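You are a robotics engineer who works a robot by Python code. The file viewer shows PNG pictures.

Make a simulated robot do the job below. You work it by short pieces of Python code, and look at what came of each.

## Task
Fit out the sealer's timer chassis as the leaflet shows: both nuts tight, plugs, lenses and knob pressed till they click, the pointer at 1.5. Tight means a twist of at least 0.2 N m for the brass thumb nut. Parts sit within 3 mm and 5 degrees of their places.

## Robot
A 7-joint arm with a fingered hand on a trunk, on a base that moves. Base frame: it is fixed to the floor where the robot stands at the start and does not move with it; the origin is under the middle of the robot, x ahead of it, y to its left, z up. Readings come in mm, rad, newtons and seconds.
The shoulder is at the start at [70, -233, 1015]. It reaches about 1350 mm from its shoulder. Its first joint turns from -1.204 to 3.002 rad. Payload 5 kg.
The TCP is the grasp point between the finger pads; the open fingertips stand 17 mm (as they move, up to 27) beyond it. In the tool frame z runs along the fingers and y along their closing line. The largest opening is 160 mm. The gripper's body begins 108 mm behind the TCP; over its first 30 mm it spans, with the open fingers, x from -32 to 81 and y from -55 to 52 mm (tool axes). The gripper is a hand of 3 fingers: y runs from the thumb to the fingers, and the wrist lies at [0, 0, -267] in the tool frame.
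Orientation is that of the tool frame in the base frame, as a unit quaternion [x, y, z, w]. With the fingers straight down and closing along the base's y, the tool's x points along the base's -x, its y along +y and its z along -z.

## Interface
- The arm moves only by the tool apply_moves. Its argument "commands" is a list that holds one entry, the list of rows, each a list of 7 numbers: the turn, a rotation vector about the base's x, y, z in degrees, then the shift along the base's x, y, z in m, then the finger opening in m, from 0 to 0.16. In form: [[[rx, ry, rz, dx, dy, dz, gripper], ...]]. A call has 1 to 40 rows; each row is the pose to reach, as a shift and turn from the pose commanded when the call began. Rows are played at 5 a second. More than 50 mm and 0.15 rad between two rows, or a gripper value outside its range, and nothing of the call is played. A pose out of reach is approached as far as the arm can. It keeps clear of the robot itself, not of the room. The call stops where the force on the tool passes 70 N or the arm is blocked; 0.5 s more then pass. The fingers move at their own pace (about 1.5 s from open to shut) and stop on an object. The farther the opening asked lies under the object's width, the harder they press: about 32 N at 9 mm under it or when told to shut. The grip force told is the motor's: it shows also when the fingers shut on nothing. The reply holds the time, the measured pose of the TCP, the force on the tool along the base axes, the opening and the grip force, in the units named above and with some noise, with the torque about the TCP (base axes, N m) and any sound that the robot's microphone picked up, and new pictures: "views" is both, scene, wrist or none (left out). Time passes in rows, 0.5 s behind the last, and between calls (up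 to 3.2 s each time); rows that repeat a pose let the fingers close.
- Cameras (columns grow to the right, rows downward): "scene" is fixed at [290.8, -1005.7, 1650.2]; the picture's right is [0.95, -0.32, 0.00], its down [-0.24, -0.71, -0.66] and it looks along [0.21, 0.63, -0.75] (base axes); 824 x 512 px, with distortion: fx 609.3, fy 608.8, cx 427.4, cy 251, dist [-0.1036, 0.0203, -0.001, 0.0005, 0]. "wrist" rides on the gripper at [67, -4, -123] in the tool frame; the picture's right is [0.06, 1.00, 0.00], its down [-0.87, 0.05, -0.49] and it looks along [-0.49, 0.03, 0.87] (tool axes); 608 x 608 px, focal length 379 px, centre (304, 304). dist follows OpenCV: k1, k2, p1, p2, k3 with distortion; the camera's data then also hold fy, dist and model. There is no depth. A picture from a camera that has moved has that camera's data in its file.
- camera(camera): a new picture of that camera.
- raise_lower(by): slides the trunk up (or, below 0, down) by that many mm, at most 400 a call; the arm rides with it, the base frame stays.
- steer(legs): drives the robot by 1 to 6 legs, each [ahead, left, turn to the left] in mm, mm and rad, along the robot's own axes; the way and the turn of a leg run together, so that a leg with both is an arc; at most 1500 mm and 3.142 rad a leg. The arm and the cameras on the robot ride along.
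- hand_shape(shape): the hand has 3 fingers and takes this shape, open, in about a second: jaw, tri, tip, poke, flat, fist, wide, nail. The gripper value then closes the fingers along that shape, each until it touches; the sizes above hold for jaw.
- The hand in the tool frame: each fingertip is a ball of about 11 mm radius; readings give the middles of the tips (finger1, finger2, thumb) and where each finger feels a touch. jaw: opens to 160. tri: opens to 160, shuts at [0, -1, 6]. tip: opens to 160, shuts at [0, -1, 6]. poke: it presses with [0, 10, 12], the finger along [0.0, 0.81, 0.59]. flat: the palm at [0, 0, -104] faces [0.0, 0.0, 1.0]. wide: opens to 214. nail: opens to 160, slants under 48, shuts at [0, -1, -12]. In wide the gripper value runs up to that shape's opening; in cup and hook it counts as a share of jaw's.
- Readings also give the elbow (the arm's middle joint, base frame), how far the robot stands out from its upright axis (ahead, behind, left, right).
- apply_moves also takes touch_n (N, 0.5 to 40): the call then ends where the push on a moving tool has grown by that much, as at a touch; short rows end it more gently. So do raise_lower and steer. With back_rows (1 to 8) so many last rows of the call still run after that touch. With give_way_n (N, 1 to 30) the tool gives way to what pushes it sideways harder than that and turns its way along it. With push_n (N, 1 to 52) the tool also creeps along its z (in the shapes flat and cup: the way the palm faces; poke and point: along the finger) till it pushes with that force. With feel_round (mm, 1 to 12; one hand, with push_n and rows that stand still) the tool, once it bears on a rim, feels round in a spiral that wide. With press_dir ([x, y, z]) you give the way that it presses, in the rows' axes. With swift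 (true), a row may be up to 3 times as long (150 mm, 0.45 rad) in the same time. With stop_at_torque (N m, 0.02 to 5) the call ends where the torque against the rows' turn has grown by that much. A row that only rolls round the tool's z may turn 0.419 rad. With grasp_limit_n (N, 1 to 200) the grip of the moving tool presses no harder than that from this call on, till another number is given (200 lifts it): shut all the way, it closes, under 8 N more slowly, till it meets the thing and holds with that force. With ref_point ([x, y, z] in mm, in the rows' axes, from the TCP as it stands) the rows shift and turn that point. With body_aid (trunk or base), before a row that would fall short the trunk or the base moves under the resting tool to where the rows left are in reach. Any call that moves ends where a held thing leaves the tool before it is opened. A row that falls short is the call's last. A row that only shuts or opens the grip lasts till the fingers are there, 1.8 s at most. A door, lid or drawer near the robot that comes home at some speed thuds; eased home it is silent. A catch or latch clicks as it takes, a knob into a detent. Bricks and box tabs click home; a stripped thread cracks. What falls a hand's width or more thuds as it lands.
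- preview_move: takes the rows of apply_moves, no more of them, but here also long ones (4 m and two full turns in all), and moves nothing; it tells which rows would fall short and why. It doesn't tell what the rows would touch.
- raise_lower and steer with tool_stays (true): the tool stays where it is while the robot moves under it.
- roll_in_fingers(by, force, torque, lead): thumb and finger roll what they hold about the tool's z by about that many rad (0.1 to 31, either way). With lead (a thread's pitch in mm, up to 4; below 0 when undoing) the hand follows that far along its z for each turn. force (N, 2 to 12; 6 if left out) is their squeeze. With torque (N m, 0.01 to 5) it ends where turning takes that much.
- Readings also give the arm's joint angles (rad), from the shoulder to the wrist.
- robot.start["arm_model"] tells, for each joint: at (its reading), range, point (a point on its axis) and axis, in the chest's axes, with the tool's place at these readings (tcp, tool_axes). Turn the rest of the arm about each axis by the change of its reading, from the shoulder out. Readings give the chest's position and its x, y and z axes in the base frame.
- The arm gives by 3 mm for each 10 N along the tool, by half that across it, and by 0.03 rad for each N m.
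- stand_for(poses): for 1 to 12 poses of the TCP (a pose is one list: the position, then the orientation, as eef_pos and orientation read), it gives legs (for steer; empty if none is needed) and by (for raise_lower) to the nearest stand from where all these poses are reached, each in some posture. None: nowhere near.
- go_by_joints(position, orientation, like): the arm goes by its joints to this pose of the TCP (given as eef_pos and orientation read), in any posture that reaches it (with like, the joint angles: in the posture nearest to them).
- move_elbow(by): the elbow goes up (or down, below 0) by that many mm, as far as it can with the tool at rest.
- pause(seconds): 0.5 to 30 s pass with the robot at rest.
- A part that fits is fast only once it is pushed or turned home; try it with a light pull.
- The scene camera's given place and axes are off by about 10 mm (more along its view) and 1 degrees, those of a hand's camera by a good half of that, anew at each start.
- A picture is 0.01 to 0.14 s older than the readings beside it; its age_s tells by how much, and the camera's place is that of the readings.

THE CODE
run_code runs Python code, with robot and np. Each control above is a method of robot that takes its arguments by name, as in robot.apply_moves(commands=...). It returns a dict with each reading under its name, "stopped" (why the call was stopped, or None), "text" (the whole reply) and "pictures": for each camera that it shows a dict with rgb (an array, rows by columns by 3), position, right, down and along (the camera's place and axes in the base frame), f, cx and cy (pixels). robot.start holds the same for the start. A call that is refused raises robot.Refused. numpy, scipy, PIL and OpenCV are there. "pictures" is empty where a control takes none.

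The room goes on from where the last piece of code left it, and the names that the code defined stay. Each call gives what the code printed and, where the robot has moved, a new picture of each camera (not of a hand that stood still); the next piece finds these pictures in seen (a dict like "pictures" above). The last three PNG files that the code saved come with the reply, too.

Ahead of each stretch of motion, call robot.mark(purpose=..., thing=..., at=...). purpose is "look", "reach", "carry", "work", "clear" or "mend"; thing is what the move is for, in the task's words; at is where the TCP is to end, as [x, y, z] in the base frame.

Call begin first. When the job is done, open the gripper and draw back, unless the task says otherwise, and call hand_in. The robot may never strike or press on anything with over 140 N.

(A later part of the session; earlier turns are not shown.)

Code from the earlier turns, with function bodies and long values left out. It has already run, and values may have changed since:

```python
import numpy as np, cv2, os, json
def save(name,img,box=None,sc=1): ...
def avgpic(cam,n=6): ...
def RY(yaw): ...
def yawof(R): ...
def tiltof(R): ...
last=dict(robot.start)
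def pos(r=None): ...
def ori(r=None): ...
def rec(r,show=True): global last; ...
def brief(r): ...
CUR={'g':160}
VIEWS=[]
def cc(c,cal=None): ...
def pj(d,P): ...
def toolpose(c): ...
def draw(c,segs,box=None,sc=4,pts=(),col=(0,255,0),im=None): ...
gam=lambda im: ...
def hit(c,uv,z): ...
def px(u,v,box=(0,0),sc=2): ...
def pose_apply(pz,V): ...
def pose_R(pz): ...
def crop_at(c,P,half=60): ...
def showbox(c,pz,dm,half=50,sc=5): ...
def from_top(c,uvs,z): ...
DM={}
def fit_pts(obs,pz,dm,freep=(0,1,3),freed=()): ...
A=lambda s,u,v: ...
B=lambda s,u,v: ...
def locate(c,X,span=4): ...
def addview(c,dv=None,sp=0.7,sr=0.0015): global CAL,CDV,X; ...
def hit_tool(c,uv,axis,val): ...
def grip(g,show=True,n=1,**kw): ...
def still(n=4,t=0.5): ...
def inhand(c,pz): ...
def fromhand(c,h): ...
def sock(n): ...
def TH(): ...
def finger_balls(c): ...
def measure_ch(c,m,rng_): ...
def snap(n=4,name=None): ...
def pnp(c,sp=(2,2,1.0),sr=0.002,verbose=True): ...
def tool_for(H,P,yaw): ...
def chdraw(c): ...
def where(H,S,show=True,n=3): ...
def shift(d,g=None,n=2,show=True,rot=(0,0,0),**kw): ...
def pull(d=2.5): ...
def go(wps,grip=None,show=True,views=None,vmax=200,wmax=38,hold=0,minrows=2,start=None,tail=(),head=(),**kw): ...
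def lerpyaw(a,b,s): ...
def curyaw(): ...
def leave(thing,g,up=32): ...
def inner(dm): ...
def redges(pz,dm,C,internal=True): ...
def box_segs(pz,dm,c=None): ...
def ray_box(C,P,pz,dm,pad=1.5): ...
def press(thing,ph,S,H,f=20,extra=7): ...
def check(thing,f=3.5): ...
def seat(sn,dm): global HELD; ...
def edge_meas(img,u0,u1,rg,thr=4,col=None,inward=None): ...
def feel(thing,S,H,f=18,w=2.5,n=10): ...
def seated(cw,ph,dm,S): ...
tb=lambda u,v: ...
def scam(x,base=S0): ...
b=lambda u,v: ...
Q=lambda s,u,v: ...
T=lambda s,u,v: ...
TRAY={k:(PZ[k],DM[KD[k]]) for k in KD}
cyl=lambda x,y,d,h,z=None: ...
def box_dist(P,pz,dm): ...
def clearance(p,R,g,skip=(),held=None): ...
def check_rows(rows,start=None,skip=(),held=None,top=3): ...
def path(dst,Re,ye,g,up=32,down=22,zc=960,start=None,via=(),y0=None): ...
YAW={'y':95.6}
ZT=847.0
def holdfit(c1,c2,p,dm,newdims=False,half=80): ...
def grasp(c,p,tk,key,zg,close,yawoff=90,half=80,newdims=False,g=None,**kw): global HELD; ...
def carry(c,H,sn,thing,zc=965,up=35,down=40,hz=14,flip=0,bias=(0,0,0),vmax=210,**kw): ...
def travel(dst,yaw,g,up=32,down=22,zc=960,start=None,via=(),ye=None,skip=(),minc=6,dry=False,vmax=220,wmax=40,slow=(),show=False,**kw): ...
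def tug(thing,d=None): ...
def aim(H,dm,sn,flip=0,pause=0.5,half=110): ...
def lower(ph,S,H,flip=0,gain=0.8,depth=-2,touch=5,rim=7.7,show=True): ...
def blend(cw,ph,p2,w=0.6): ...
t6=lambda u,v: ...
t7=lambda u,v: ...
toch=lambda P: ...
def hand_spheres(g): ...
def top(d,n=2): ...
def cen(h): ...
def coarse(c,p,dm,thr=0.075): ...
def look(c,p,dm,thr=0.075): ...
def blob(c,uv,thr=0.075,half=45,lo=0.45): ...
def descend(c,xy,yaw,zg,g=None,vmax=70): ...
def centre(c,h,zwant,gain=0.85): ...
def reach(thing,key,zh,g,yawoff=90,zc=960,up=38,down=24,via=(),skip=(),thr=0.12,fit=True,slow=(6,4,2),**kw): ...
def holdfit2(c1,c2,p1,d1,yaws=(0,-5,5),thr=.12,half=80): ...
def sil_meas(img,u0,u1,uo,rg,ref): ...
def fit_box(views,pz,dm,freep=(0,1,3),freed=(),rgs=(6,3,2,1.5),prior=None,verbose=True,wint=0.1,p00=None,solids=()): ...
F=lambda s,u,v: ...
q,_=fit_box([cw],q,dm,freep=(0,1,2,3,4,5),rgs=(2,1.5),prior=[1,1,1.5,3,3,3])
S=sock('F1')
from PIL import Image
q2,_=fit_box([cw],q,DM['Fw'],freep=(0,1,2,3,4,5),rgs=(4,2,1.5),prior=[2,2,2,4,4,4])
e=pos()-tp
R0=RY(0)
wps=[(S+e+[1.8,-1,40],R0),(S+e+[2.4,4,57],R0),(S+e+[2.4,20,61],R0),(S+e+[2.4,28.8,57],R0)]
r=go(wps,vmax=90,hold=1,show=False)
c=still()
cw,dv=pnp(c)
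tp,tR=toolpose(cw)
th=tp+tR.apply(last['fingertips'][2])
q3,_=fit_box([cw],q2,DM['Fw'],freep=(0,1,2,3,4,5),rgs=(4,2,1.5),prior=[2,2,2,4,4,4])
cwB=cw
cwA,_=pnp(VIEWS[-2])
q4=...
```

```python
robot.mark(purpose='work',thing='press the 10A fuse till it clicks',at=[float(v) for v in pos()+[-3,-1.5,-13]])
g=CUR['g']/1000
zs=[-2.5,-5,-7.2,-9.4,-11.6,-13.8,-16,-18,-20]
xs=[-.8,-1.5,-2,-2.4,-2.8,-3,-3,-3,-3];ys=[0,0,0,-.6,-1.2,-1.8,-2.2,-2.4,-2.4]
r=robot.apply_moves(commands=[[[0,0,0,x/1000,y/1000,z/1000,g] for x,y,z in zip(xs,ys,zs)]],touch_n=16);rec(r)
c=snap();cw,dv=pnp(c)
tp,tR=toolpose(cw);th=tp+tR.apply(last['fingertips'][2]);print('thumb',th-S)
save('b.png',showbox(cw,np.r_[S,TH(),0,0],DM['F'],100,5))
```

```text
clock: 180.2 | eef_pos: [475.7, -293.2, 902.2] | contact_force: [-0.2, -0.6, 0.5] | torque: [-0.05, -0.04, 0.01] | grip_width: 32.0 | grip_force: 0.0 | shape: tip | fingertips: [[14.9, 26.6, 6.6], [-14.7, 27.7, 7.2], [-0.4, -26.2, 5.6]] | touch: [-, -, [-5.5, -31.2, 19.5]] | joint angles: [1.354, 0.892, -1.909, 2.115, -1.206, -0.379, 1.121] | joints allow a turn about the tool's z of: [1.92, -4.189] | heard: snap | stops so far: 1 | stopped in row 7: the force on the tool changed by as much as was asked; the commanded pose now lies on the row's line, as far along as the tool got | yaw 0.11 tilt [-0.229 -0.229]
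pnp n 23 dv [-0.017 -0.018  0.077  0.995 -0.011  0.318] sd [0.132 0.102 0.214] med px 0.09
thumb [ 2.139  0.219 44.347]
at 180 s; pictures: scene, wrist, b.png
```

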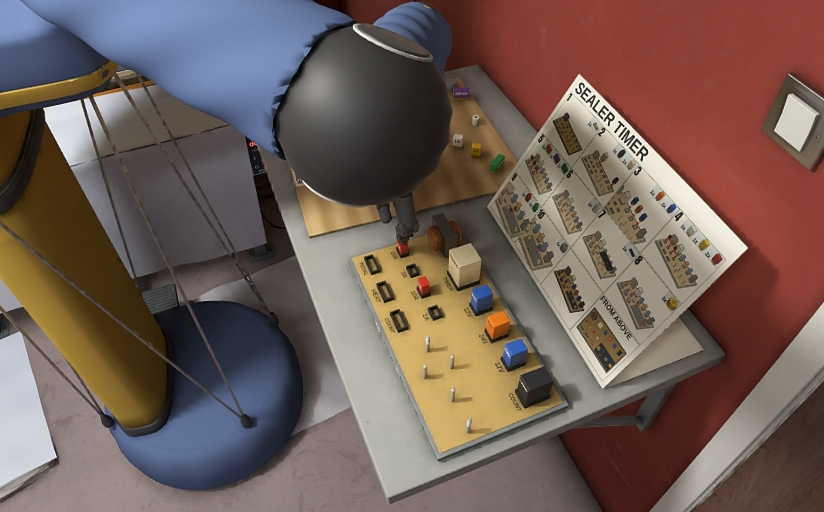

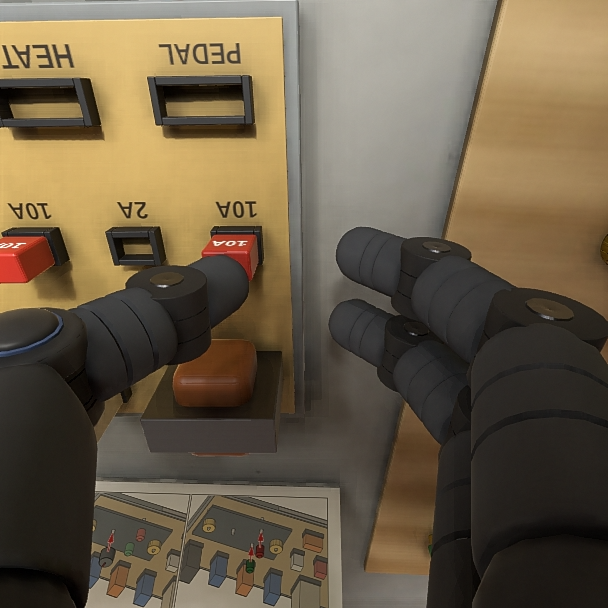

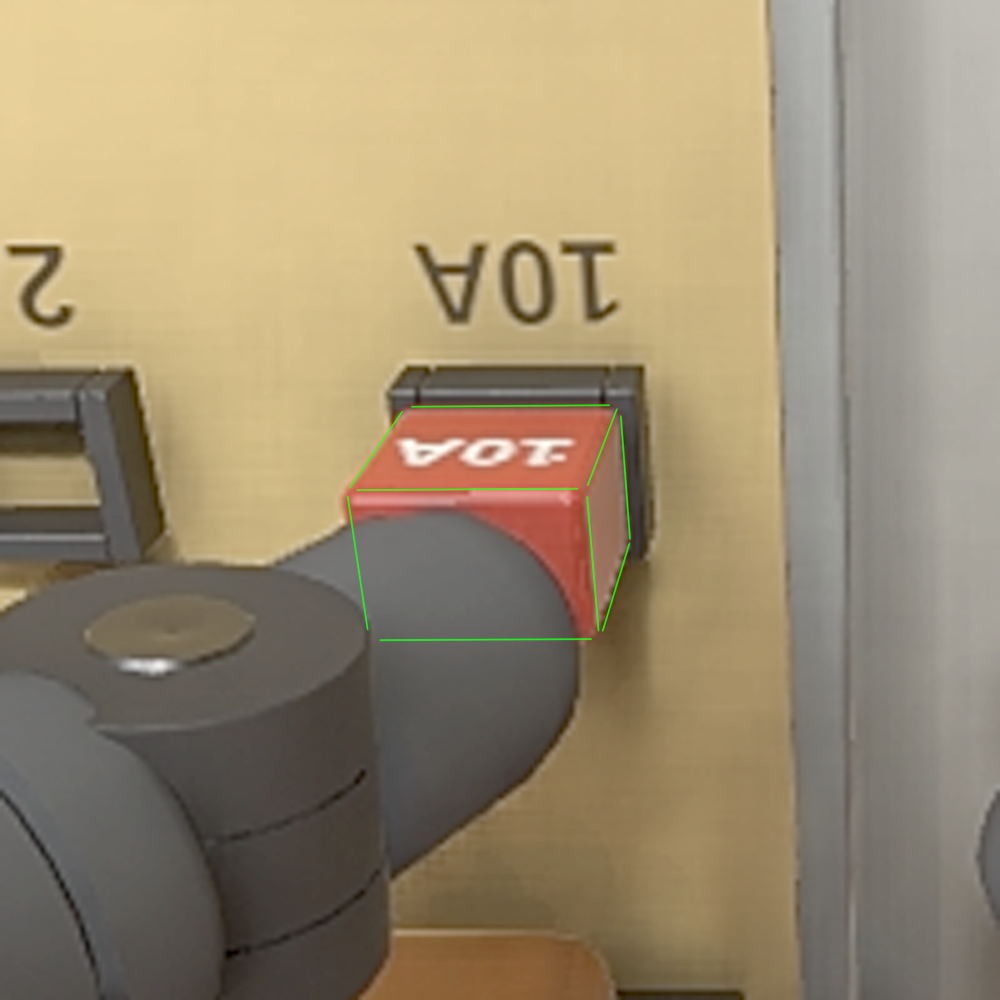

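```python
seat('F1',DM['F'])
prev=None
for i,v in enumerate(VIEWS):
    h=v.get('held')
    if h is not None and (prev is None or not np.allclose(prev,h[0][0])):
        print(i,h[0][0].round(1),h[0][1].as_euler('xyz',degrees=True).round(1),h[1],v['tips'].round(0).tolist());prev=h[0][0]
print({k:(v[0].round(1).tolist(),np.round(v[1],1).tolist()) for k,v in TRAY.items()})
p,dm=TRAY['2A']
travel((p[0],p[1],ZT+80),p[3]+90,26,up=25,down=24,zc=965,via=[(590,-220)],slow=(6,4,2),dry=True)
travel((p[0],p[1],ZT+80),p[3]+90,26,up=25,down=24,zc=965,slow=(6,4,2),dry=True)
```

```text
8 [ 0.5  0.2 37.7] [-179.9    0.4  -89.6] [39.5 27.5  7.5 47.5] [[15.0, 28.0, 6.0], [-15.0, 28.0, 6.0], [0.0, -28.0, 4.0]]
17 [ 1.2  0.1 49.3] [-179.5    1.2  -88.9] [40.  40.   7.5 62.4] [[15.0, 29.0, 6.0], [-15.0, 27.0, 6.0], [0.0, -27.0, 4.0]]
23 [-0.4 -0.3 34.9] [179.5   2.  -88.7] [28.    22.     7.5   43.753] [[15.0, 21.0, 5.0], [-15.0, 20.0, 5.0], [-0.0, -21.0, 3.0]]
29 [ 0.2  0.3 36.8] [179.9   0.6 -90.4] [28.    22.     7.5   43.753] [[15.0, 21.0, 5.0], [-15.0, 21.0, 5.0], [-0.0, -21.0, 4.0]]
35 [ 0.9  0.8 34.7] [179.8   1.6 -90.7] [28.    22.     7.5   43.753] [[15.0, 22.0, 5.0], [-15.0, 22.0, 6.0], [-1.0, -21.0, 4.0]]
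43 [-0.1  1.4 24.4] [-178.1    1.8  -94.7] [20.  14.   7.5 28.9] [[15.0, 16.0, 6.0], [-15.0, 7.0, 4.0], [-1.0, -18.0, 4.0]]
49 [ 0.5  4.  23.2] [-179.4    2.3  -95.4] [20.  14.   7.5 28.9] [[15.0, 19.0, 6.0], [-15.0, 6.0, 5.0], [1.0, -15.0, 5.0]]
{'2A': ([699.0, -107.0, 846.6, 61.9, 0.0, 0.0], [14.0, 20.0, 7.5, 28.9, 1.0]), '1A': ([672.2, -69.2, 847.5, 52.1, 0.0, 0.0], [14.0, 20.0, 7.5, 28.9, 1.0]), 'PEDAL': ([723.4, -161.2, 847.5, 127.8, 0.0, 0.0], [14.0, 36.0, 7.5, 27.5, 1.0]), 'HEAT': ([742.1, 94.1, 847.0, 73.2, 0.0, 0.0], [14.0, 36.0, 7.5, 27.5, 1.0]), 'PC': ([496.0, -42.2, 847.5, 184.8, 0.0, 0.0], [14.0, 36.0, 7.5, 27.5, 1.0]), 'sp1': ([738.0, -5.0, 847.0, 0.0, 0.0, 0.0], [13.8, 13.8, 0.0, 20.0]), 'sp2': ([686.0, 106.0, 847.0, 0.0, 0.0, 0.0], [13.8, 13.8, 0.0, 20.0]), 'knob': ([733.0, 140.0, 847.0, 0.0, 0.0, 0.0], [23.0, 23.0, 0.0, 21.0]), 'nut1': ([464.0, -131.0, 847.5, 0.0, 0.0, 0.0], [22.1, 22.1, 0.0, 13.0]), 'nut2': ([366.0, -40.0, 847.5, 0.0, 0.0, 0.0], [22.1, 22.1, 0.0, 13.0]), 'lg': ([409.0, -133.0, 847.5, 0.0, 0.0, 0.0], [13.8, 13.8, 0.0, 19.0]), 'lr': ([343.0, 22.0, 847.5, 0.0, 0.0, 0.0], [13.8, 13.8, 0.0, 19.0]), 'panel': ([458.0, 68.0, 847.5, 0.0, 0.0, 0.0], [86.0, 175.0, 0.0, 16.0])}
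30 rows [('c_F1', 11.0), ('c_coil', 35.9), ('t_2A', 37.8)] every row is in reach
30 rows [('c_F1', 11.0), ('c_coil', 35.9), ('t_2A', 37.8)] every row is in reach
at 180 s; pictures: scene, wrist
```

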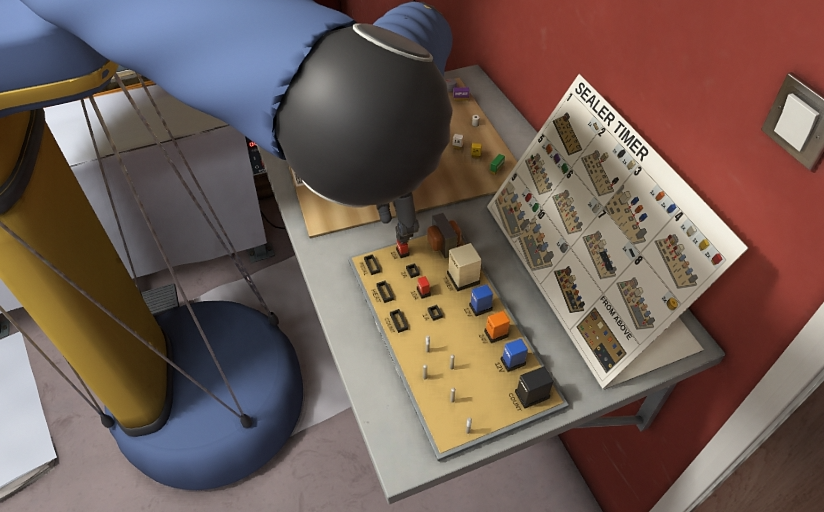

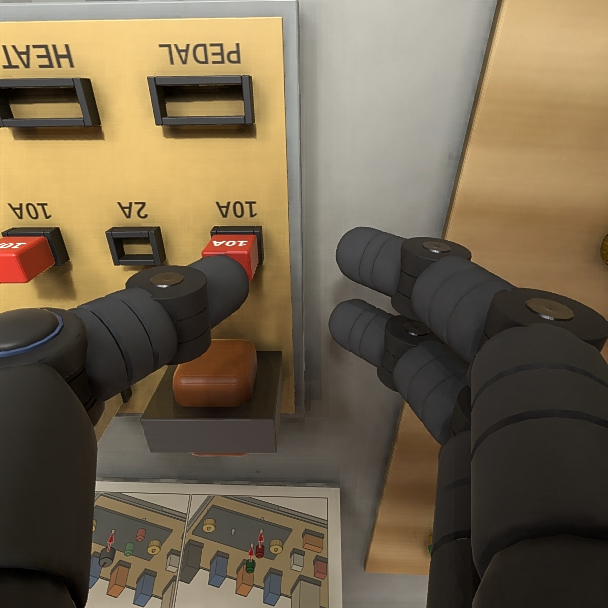

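```python
c,p=reach('2A fuse','2A',ZT+72,26,zc=962,up=25,slow=(6,4,3,2),grasp_limit_n=200)
print(p, toolpose(c)[0], pos())
for yo in (90,):
    print({k:round(v,1) for k,v in sorted(clearance(np.r_[p[:2],ZT+29],RY(p[3]+yo),26,skip=('t_2A',)).items(),key=lambda kv:kv[1])[:3]})
```

```text
31 rows [('c_F1', 11.0), ('t_2A', 30.5), ('t_PEDAL', 35.8)] every row is in reach
[1.529, 0.393, -2.023, 1.627, -1.11, -0.068, -1.475] 28.4
coarse [ 701.5 -107. ] area ratio 1.51
Traceback (most recent call last):
  File "code80", line 10, in reach
    return c,look(c,p,dm,thr)
             ~~~~^^^^^^^^^^^^
  File "code72", line 17, in look
    p,_=fit_box([c],coarse(c,p,dm,thr),dm,rgs=(3,2,1.5))
        ~~~~~~~^^^^^^^^^^^^^^^^^^^^^^^^^^^^^^^^^^^^^^^^^
  File "code83", line 41, in fit_box
    s=least_squares(res,np.r_[pz[freep],dm[freed]]);pz,dm=un(s.x)
  File "code83", line 37, in res
    p,q=un(x);Vw=pose_apply(p,box_edges(inner(q))[0]);P=Vw[I]*(1-S)+Vw[J]*S+O*(q[4]+SL*q[5]);u=np.zeros((len(P),2))
                                                        ~~~~~~~~~~~~~~~~~~~^~~~~~~~~~~~~~~~~
ValueError: operands could not be broadcast together with shapes (0,3) (0,0)
at 187 s; pictures: scene, wrist
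```

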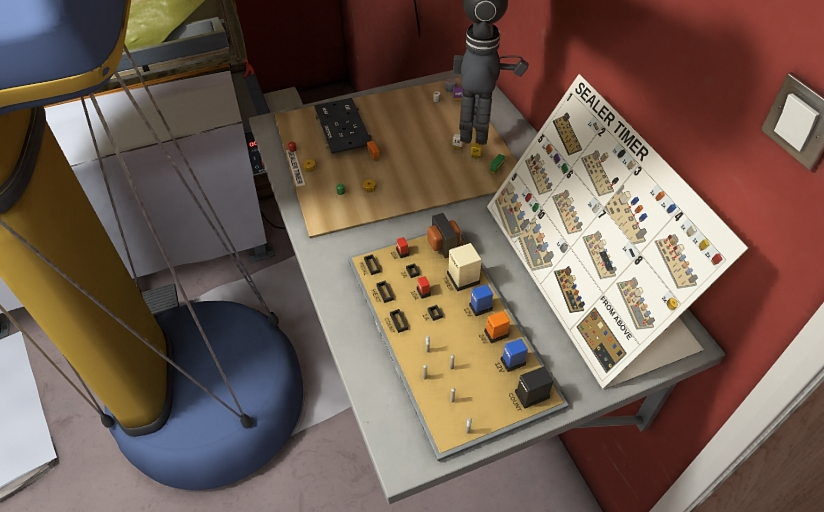

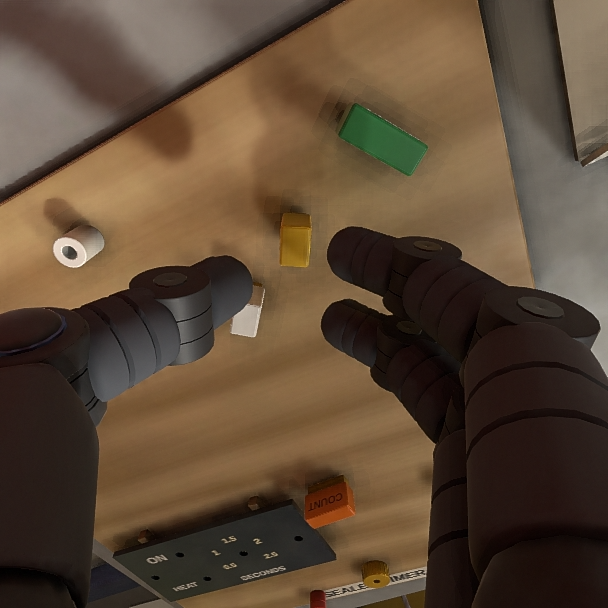

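```python
c=VIEWS[-1];p,dm=TRAY['2A'];p=p.copy();p[2]=ZT
save('a.png',showbox(c,p,dm,60,8))
print(toolpose(c)[0],pos())
```

```text
[ 694.265 -105.886  919.19 ] [ 695.9 -106.6  919.1]
at 187 s; pictures: a.png
```

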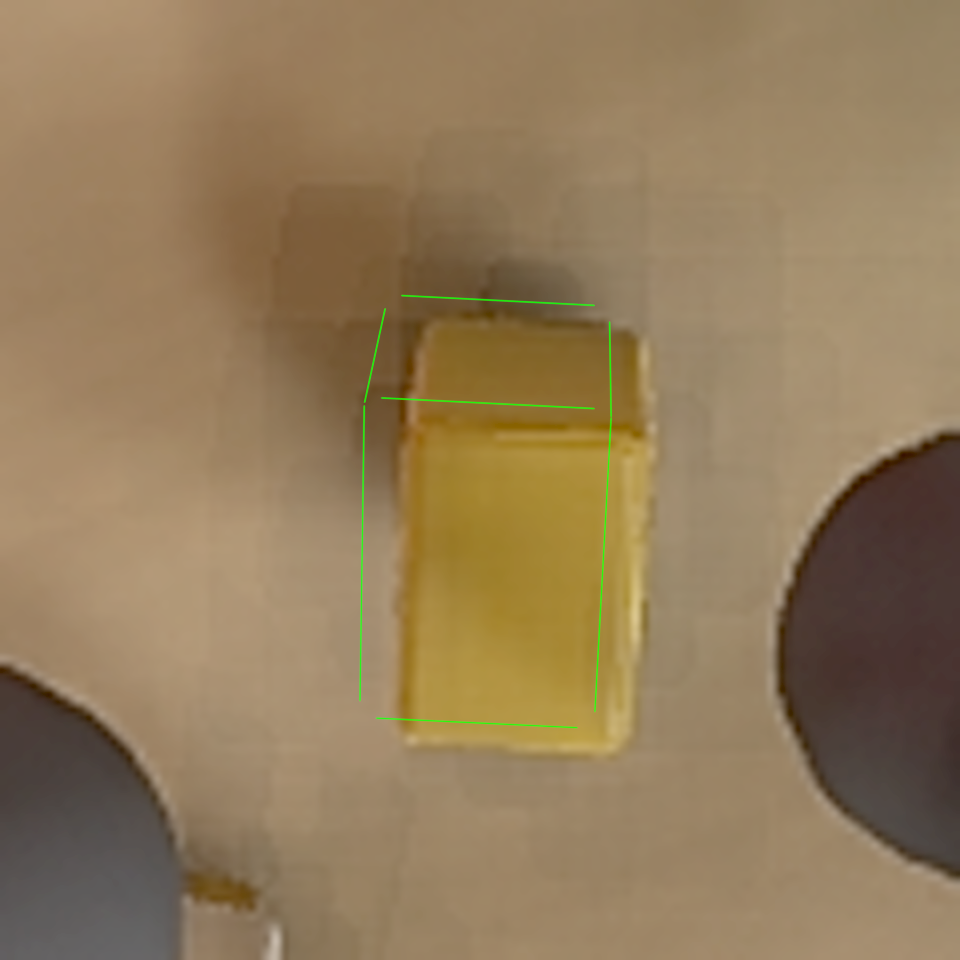

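```python
def nudge(c,p,dm,du,dv_):
    d=cc(c);P=p[:3]+[0,0,dm[3]*.8];u=pj(d,P)[0];p=p.copy();p[:2]+=(hit(c,u+[du,dv_],P[2])-P)[:2];return p
p=nudge(c,p,dm,5,3)
p,_=fit_box([c],p,dm,rgs=(3,2,1.5))
pP=TRAY['PEDAL'][0].copy();pP[2]=ZT
pP,_=fit_box([c],coarse(c,pP,DM['P'],0.12),DM['P'],rgs=(3,2,1.5))
save('a.png',np.hstack([showbox(c,p,dm,60,6),showbox(c,pP,DM['P'],60,6)]))
print({k:round(v,1) for k,v in sorted(clearance(np.r_[p[:2],ZT+29],RY(p[3]+90),26,skip=('t_2A',)).items(),key=lambda kv:kv[1])[:3]})
cT2=c
```

```text
pose [ 697.13 -108.44  847.     62.68    0.      0.  ] dims  n 23 med 0.19 sd [0.07 0.06 0.54]
coarse [ 720.7 -161.8] area ratio 0.92
pose [ 720.96 -161.75  847.    127.91    0.      0.  ] dims  n 16 med 0.23 sd [0.21 0.16 0.2 ]
{'t_PEDAL': np.float64(9.8), 't_1A': np.float64(17.0), 't_sp1': np.float64(55.6)}
at 187 s; pictures: a.png
```

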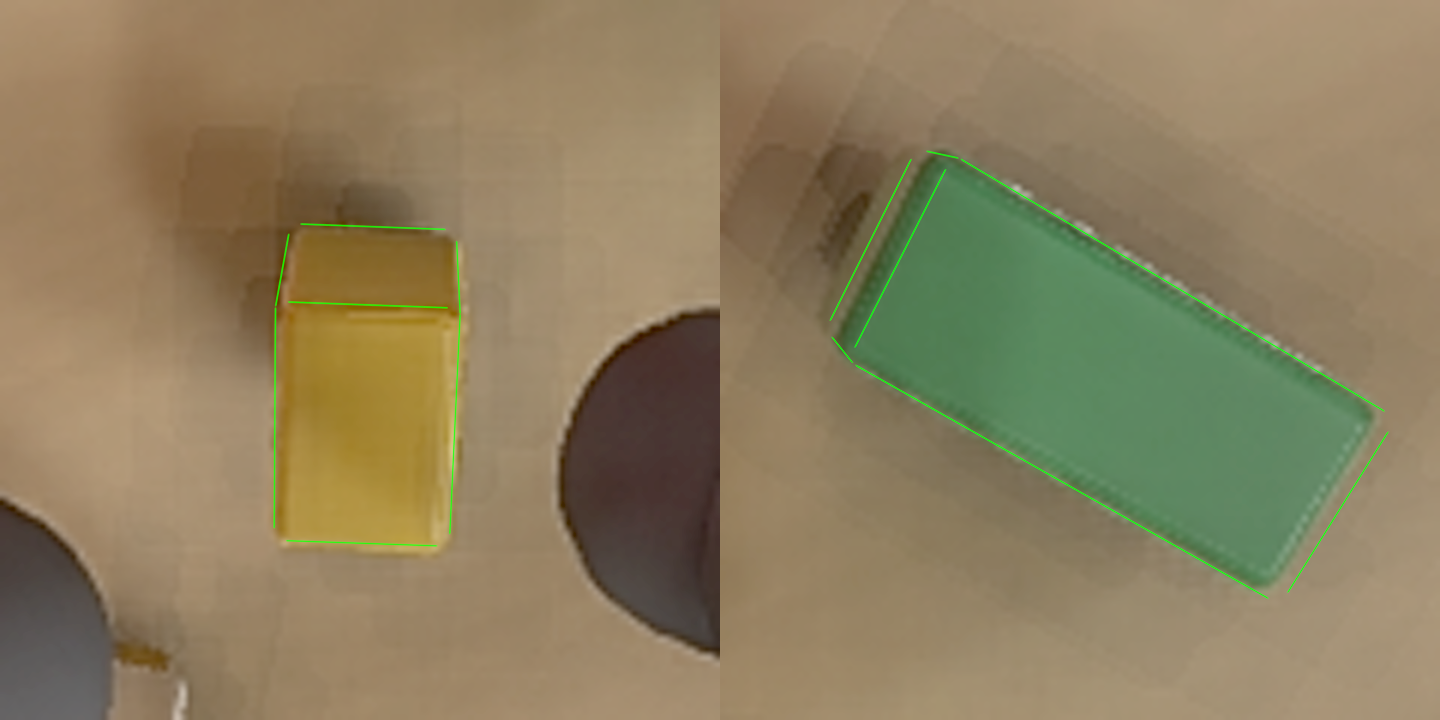

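```python
TRAY['PEDAL']=(pP,DM['P'])
c1=descend(c,p[:2],p[3]+90,ZT+29)
p1,d1,h1=holdfit(c1,None,p,dm);print(h1[0],h1[1].as_euler('xyz',degrees=True),last['fingertips'])
save('a.png',showbox(c1,p1,d1,80,6))
```

```text
pose [ 696.56 -109.27  847.     61.14    0.      0.  ] dims [14.   20.    7.5  28.9   1.    0.25] n 28 med 0.22 sd [0.05 0.04 0.37 0.03]
[-1.327  1.602 29.054] [-179.863   -0.114  -88.365] [[14.8, 24.4, 5.9], [-14.7, 23.6, 6.4], [-0.2, -26.3, 5.1]]
at 189 s; pictures: scene, wrist, a.png
```

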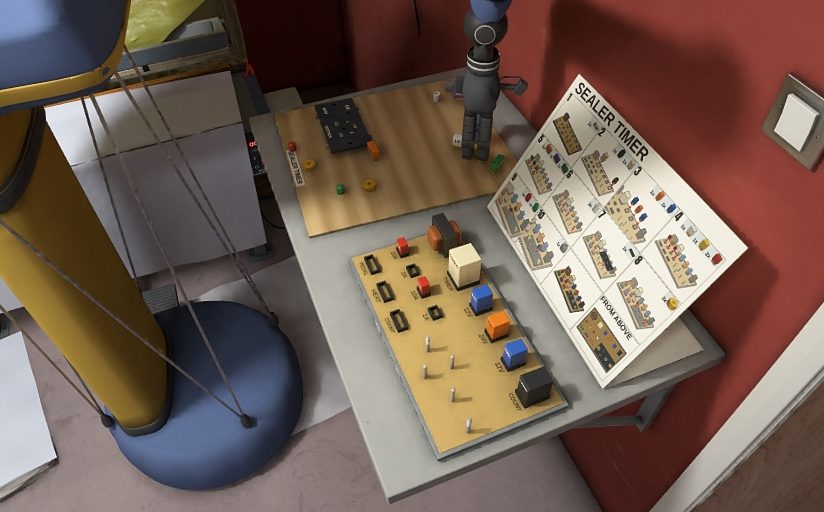

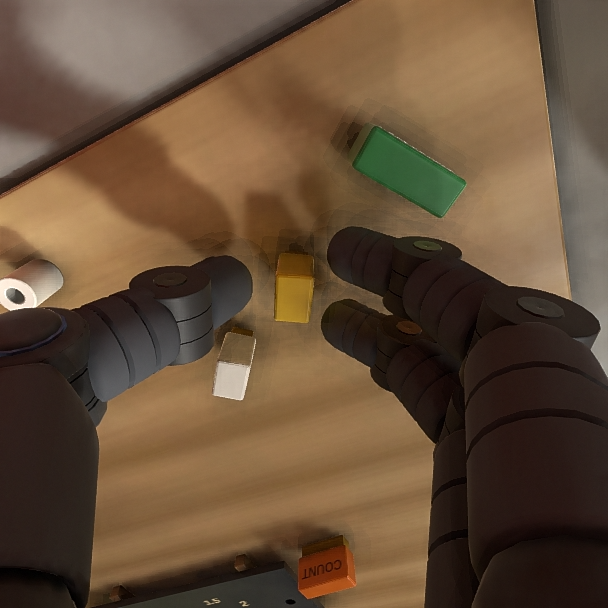

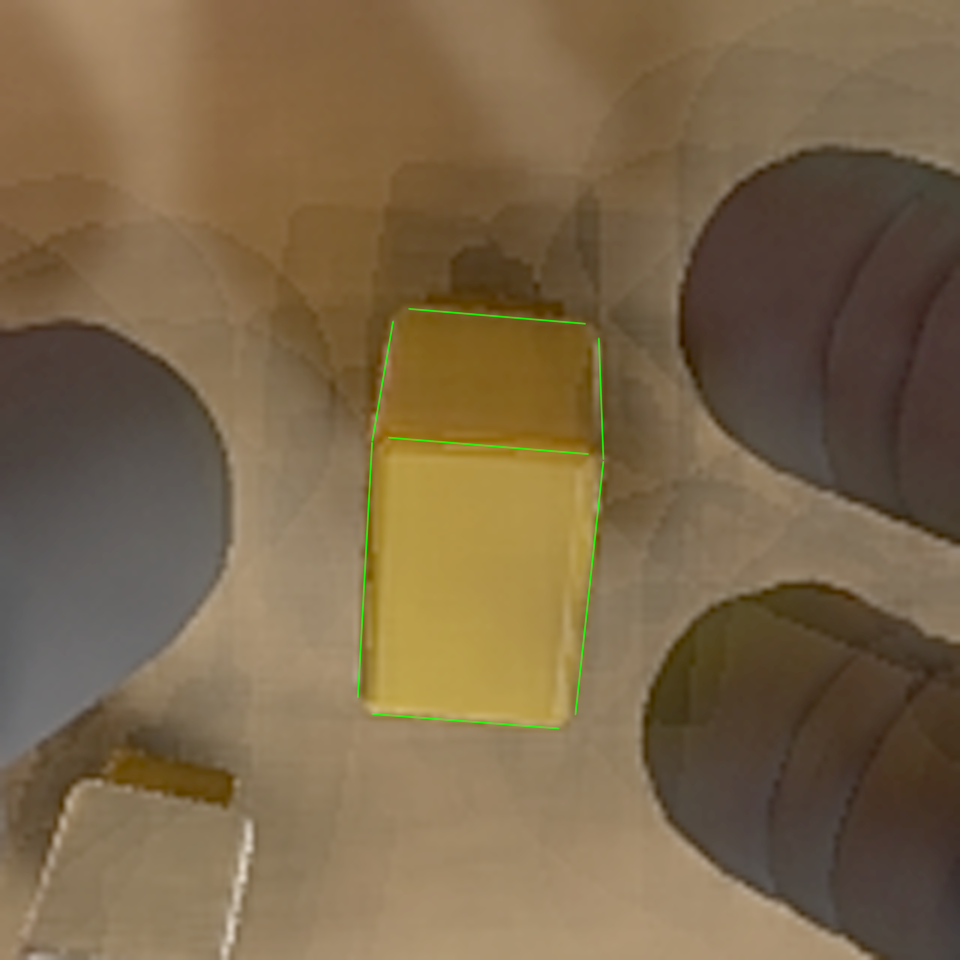

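```python
def close_on(c1,h1,gmid,g,gain=0.8,dyaw=0,tgt=(0,0),**kw):
    d=toolpose(c1)[1].apply([(h1[0][0]-tgt[0])*gain,(h1[0][1]-tgt[1])*gain,0]);g0=CUR['g']
    rows=[[0,0,dyaw*s,*[float(v) for v in d*s/1000],gg/1000] for s,gg in((.55,(g0+gmid)/2),(1,gmid),(1,g),(1,g))]
    r=robot.apply_moves(commands=[rows],**kw);CUR['g']=g;YAW['y']+=dyaw;rec(r,False)
    print('close:',r['grip_width'],r['grip_force'],r['contact_force'],r['fingertips'],r.get('touch'),r['stopped']);return snap()
def heldfit(c2,h1,d1,dz=1.5,half=80):
    h=(np.r_[0,0,h1[0][2]-dz],h1[1])
    p2,_=fit_box([c2],fromhand(c2,h),d1,freep=(0,1,2,3,4,5),rgs=(6,3,2,1.5),prior=[3,3,.8,3,1.5,1.5]);h2=inhand(c2,p2);print('in hand',h2[0],h2[1].as_euler('xyz',degrees=True))
    save('b.png',showbox(c2,p2,d1,half,6));return h2
c2=close_on(c1,h1,20,3,dyaw=-1.2)
H=heldfit(c2,h1,d1)
```

```text
close: 7.4 22.0 [-0.4, -0.1, 0.3] [[14.8, 8.9, 3.9], [-14.2, 14.9, 5.6], [0.5, -11.9, 2.9]] [[8.4, 5.7, 3.4], [-13.3, 7.4, 4.8], [-2.5, -3.8, 3.8]] None
pose [ 694.23 -107.17  847.79   53.68   -0.08    1.08] dims  n 6 med 0.21 sd [1.93 2.42 0.78 2.18 1.41 1.46]
in hand [-2.605 -0.446 27.392] [-179.976   -1.167  -81.857]
at 191 s; pictures: scene, wrist, b.png
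```

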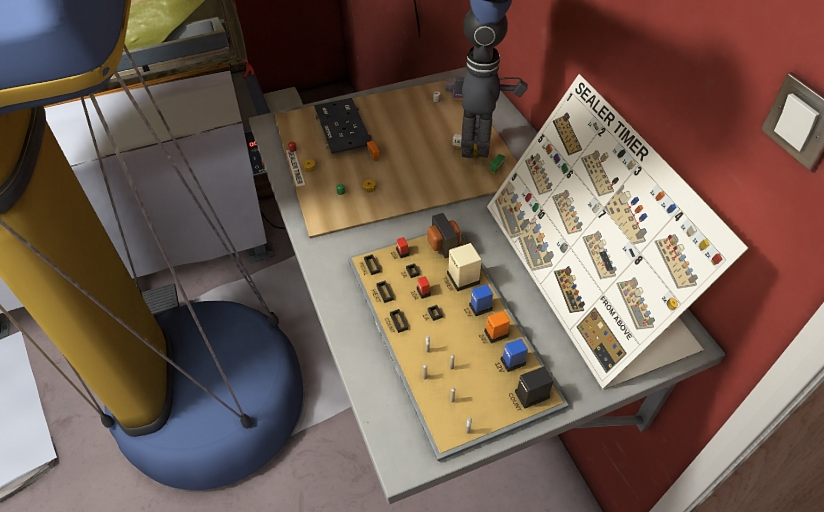

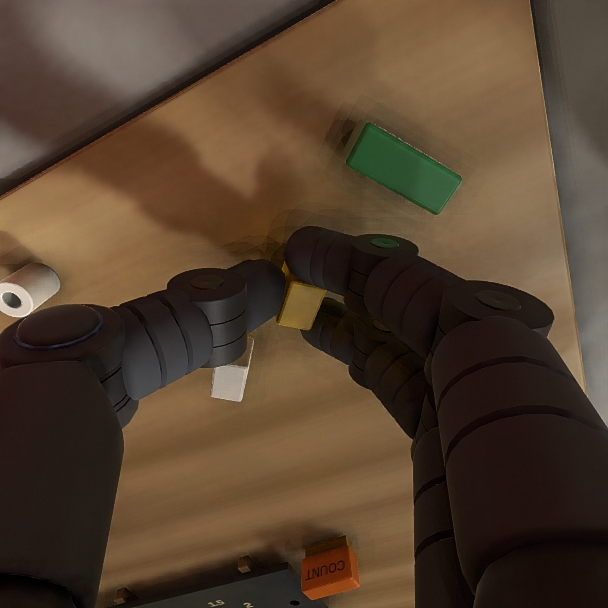

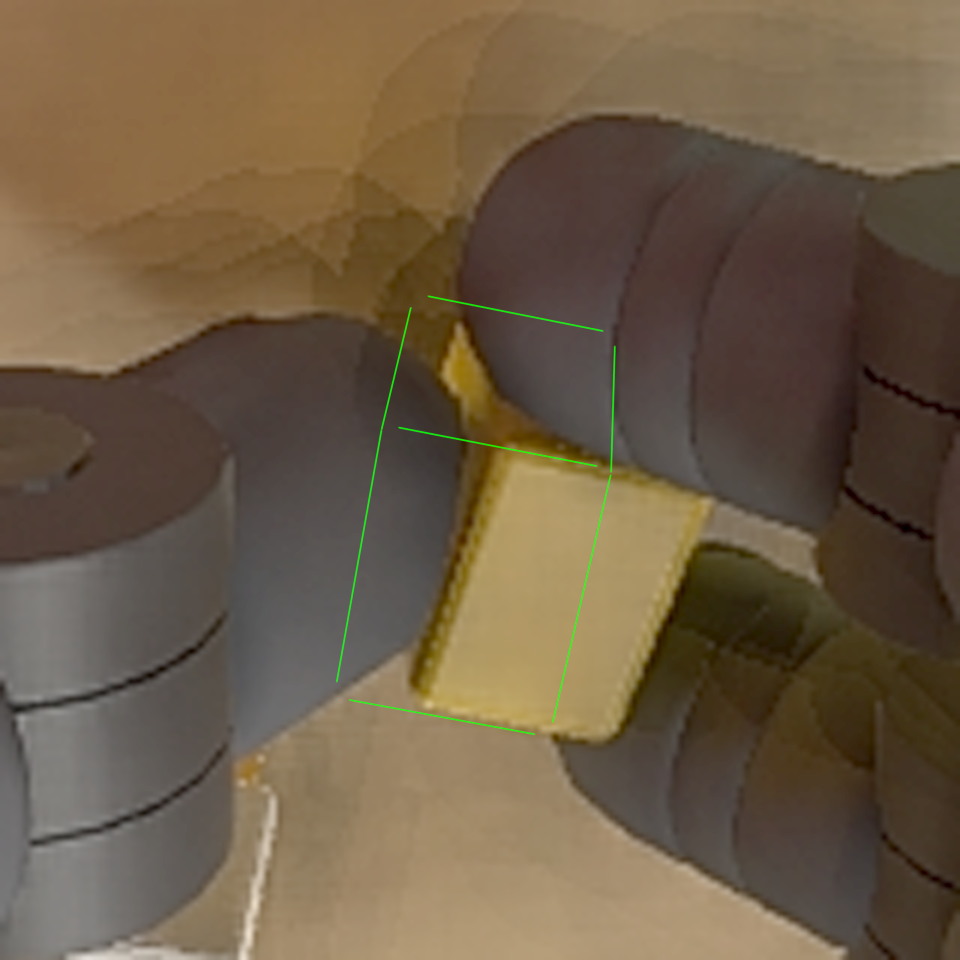

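```python
c2=snap(8)
save('a.png',gam(c2['rgb']),(250,230,360,350),10) if False else None
im=np.clip(255*(c2['rgb']/255.)**0.6,0,255).astype(np.uint8)
box=(255,235,345,340)
Image.fromarray(im).crop(box).resize((900,1050),Image.BICUBIC).save('a.png')
sc=avgpic('scene',6)
Image.fromarray(np.clip(255*(sc['rgb']/255.)**0.7,0,255).astype(np.uint8)).crop((440,120,520,180)).resize((1120,840),Image.BICUBIC).save('b.png')
```

```text
at 191 s; pictures: a.png, b.png
```

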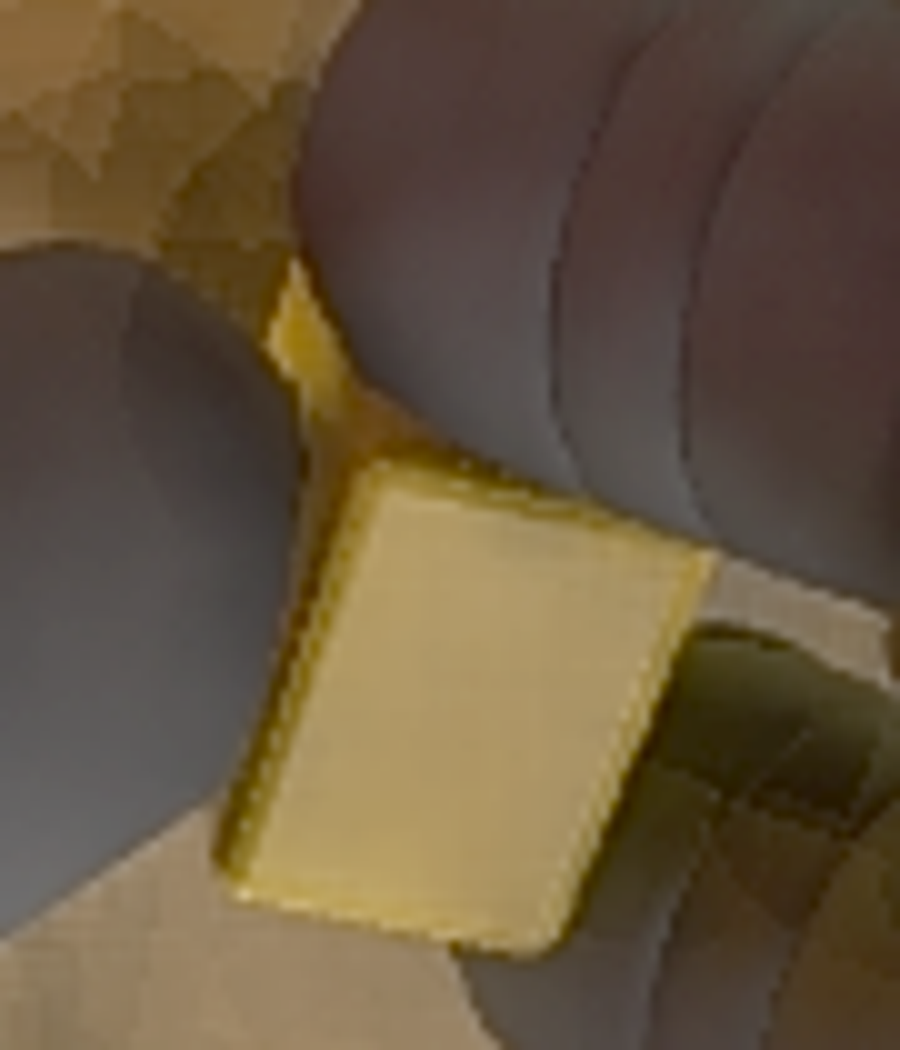

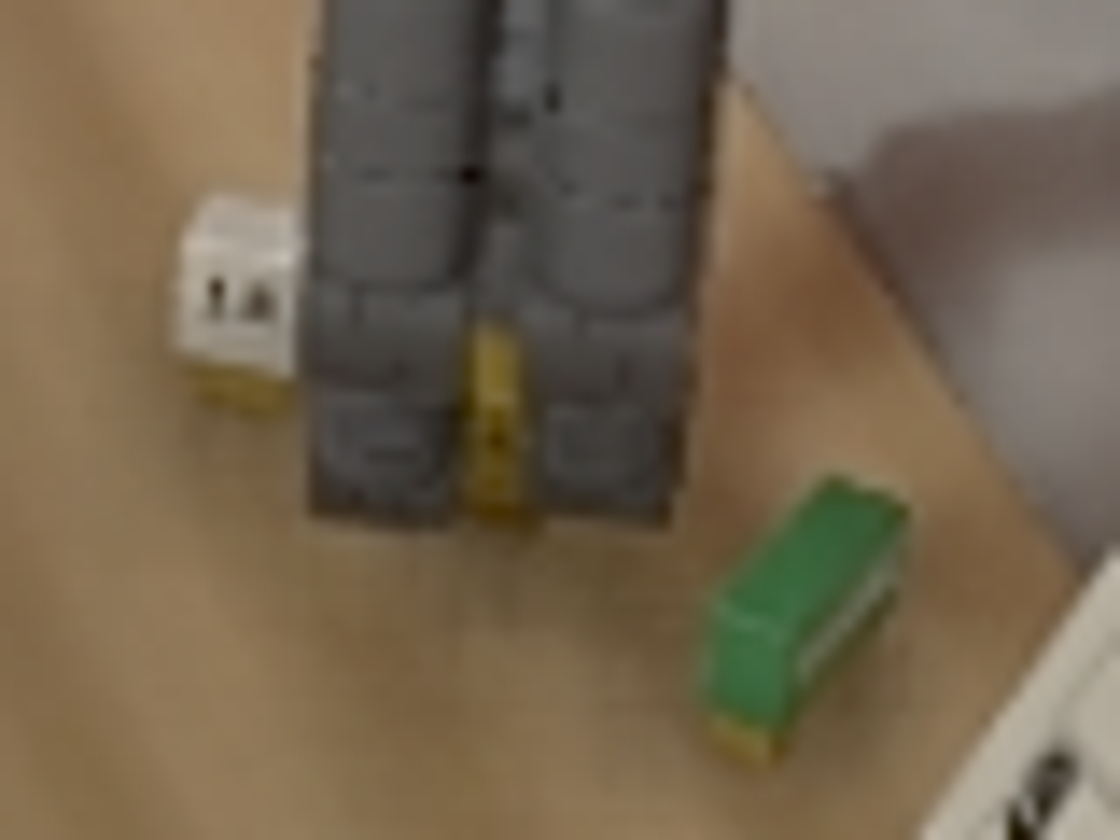

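```python
print(h1[1].as_matrix().round(2))
# part x = -tool y ; part y = -tool x  (check by matrix)
M=h1[1].as_matrix()
def sg(tx,ty): v=M.T@np.array([tx,ty,0.]);return int(np.sign(v[0])),int(np.sign(v[1]))
b=(255,235)
obs=[(c2,(*sg(1,-1),1),px(360,460,b,10)),(c2,(*sg(1,1),1),px(728,535,b,10)),(c2,(*sg(-1,1),1),px(560,965,b,10)),(c2,(*sg(-1,-1),1),px(212,892,b,10)),(c2,(*sg(1,-1),0),px(295,262,b,10))]
pp,_=fit_pts(obs,p1,d1,freep=(0,1,2,3,4,5))
h=inhand(c2,pp);print(h[0],h[1].as_euler('xyz',degrees=True))
pp2,_=fit_pts(obs[:4],pp,d1,freep=(0,1,2,3,4,5));h=inhand(c2,pp2);print(h[0],h[1].as_euler('xyz',degrees=True))
pp3,_=fit_box([c2],pp,d1,freep=(0,1,2,3,4,5),rgs=(2,1.5),prior=[3,3,1.5,4,4,4]);h=inhand(c2,pp3);print(h[0],h[1].as_euler('xyz',degrees=True))
save('a.png',np.hstack([showbox(c2,pp,d1,55,7),showbox(c2,pp3,d1,55,7)]))
```

```text
[[ 0.03 -1.    0.  ]
 [-1.   -0.03 -0.  ]
 [ 0.   -0.   -1.  ]]
pts [ 689.127 -104.811  841.235   46.778    4.813   -8.873] [14.    20.     7.5   28.9    1.     0.253] 1.58
[-8.23  -0.105 33.94 ] [-175.094    8.77   -74.939]
pts [ 694.401 -109.694  847.073   48.173   -3.173   -6.941] [14.    20.     7.5   28.9    1.     0.253] 0.36
[-1.263  1.701 28.113] [176.921   6.84  -76.337]
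pose [ 688.64 -104.45  841.29   48.85    4.55   -9.41] dims  n 9 med 0.05 sd [1.4  0.94 1.44 1.61 3.45 1.98]
[-8.825 -0.192 33.88 ] [-175.349    9.308  -77.007]
at 191 s; pictures: a.png
```

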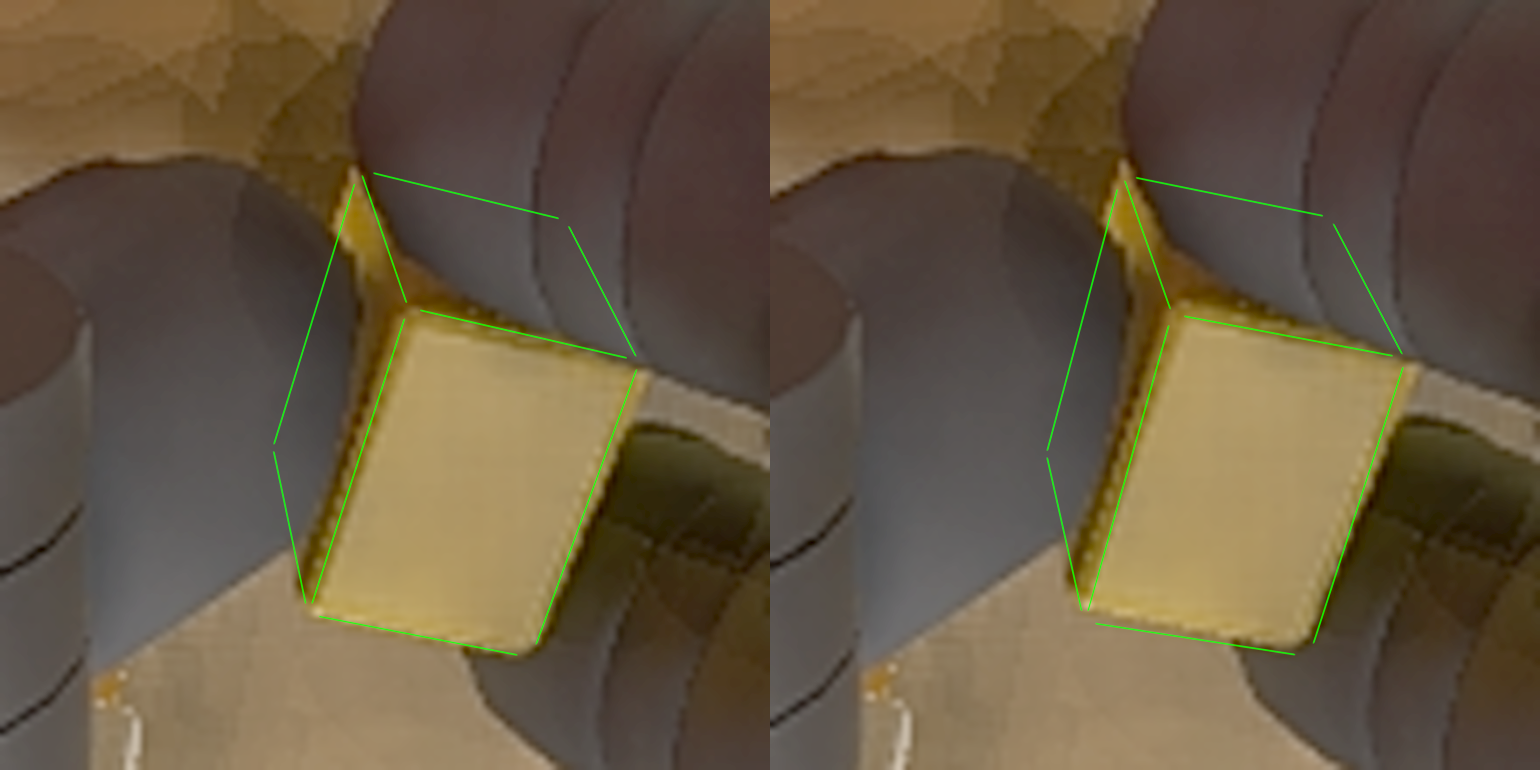

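```python
dB=np.array([9.4,15.4,0,7.5,0.1])
save('a.png',np.hstack([gam(draw(c2,box_segs(pp2,d1,c2)+box_segs(pp2,dB,c2),(250,230,350,340),8)),gam(draw(c1,box_segs(p1,d1,c1)+box_segs(p1,dB,c1),(245,225,345,335),8))]))
```

```text
at 191 s; pictures: a.png
```

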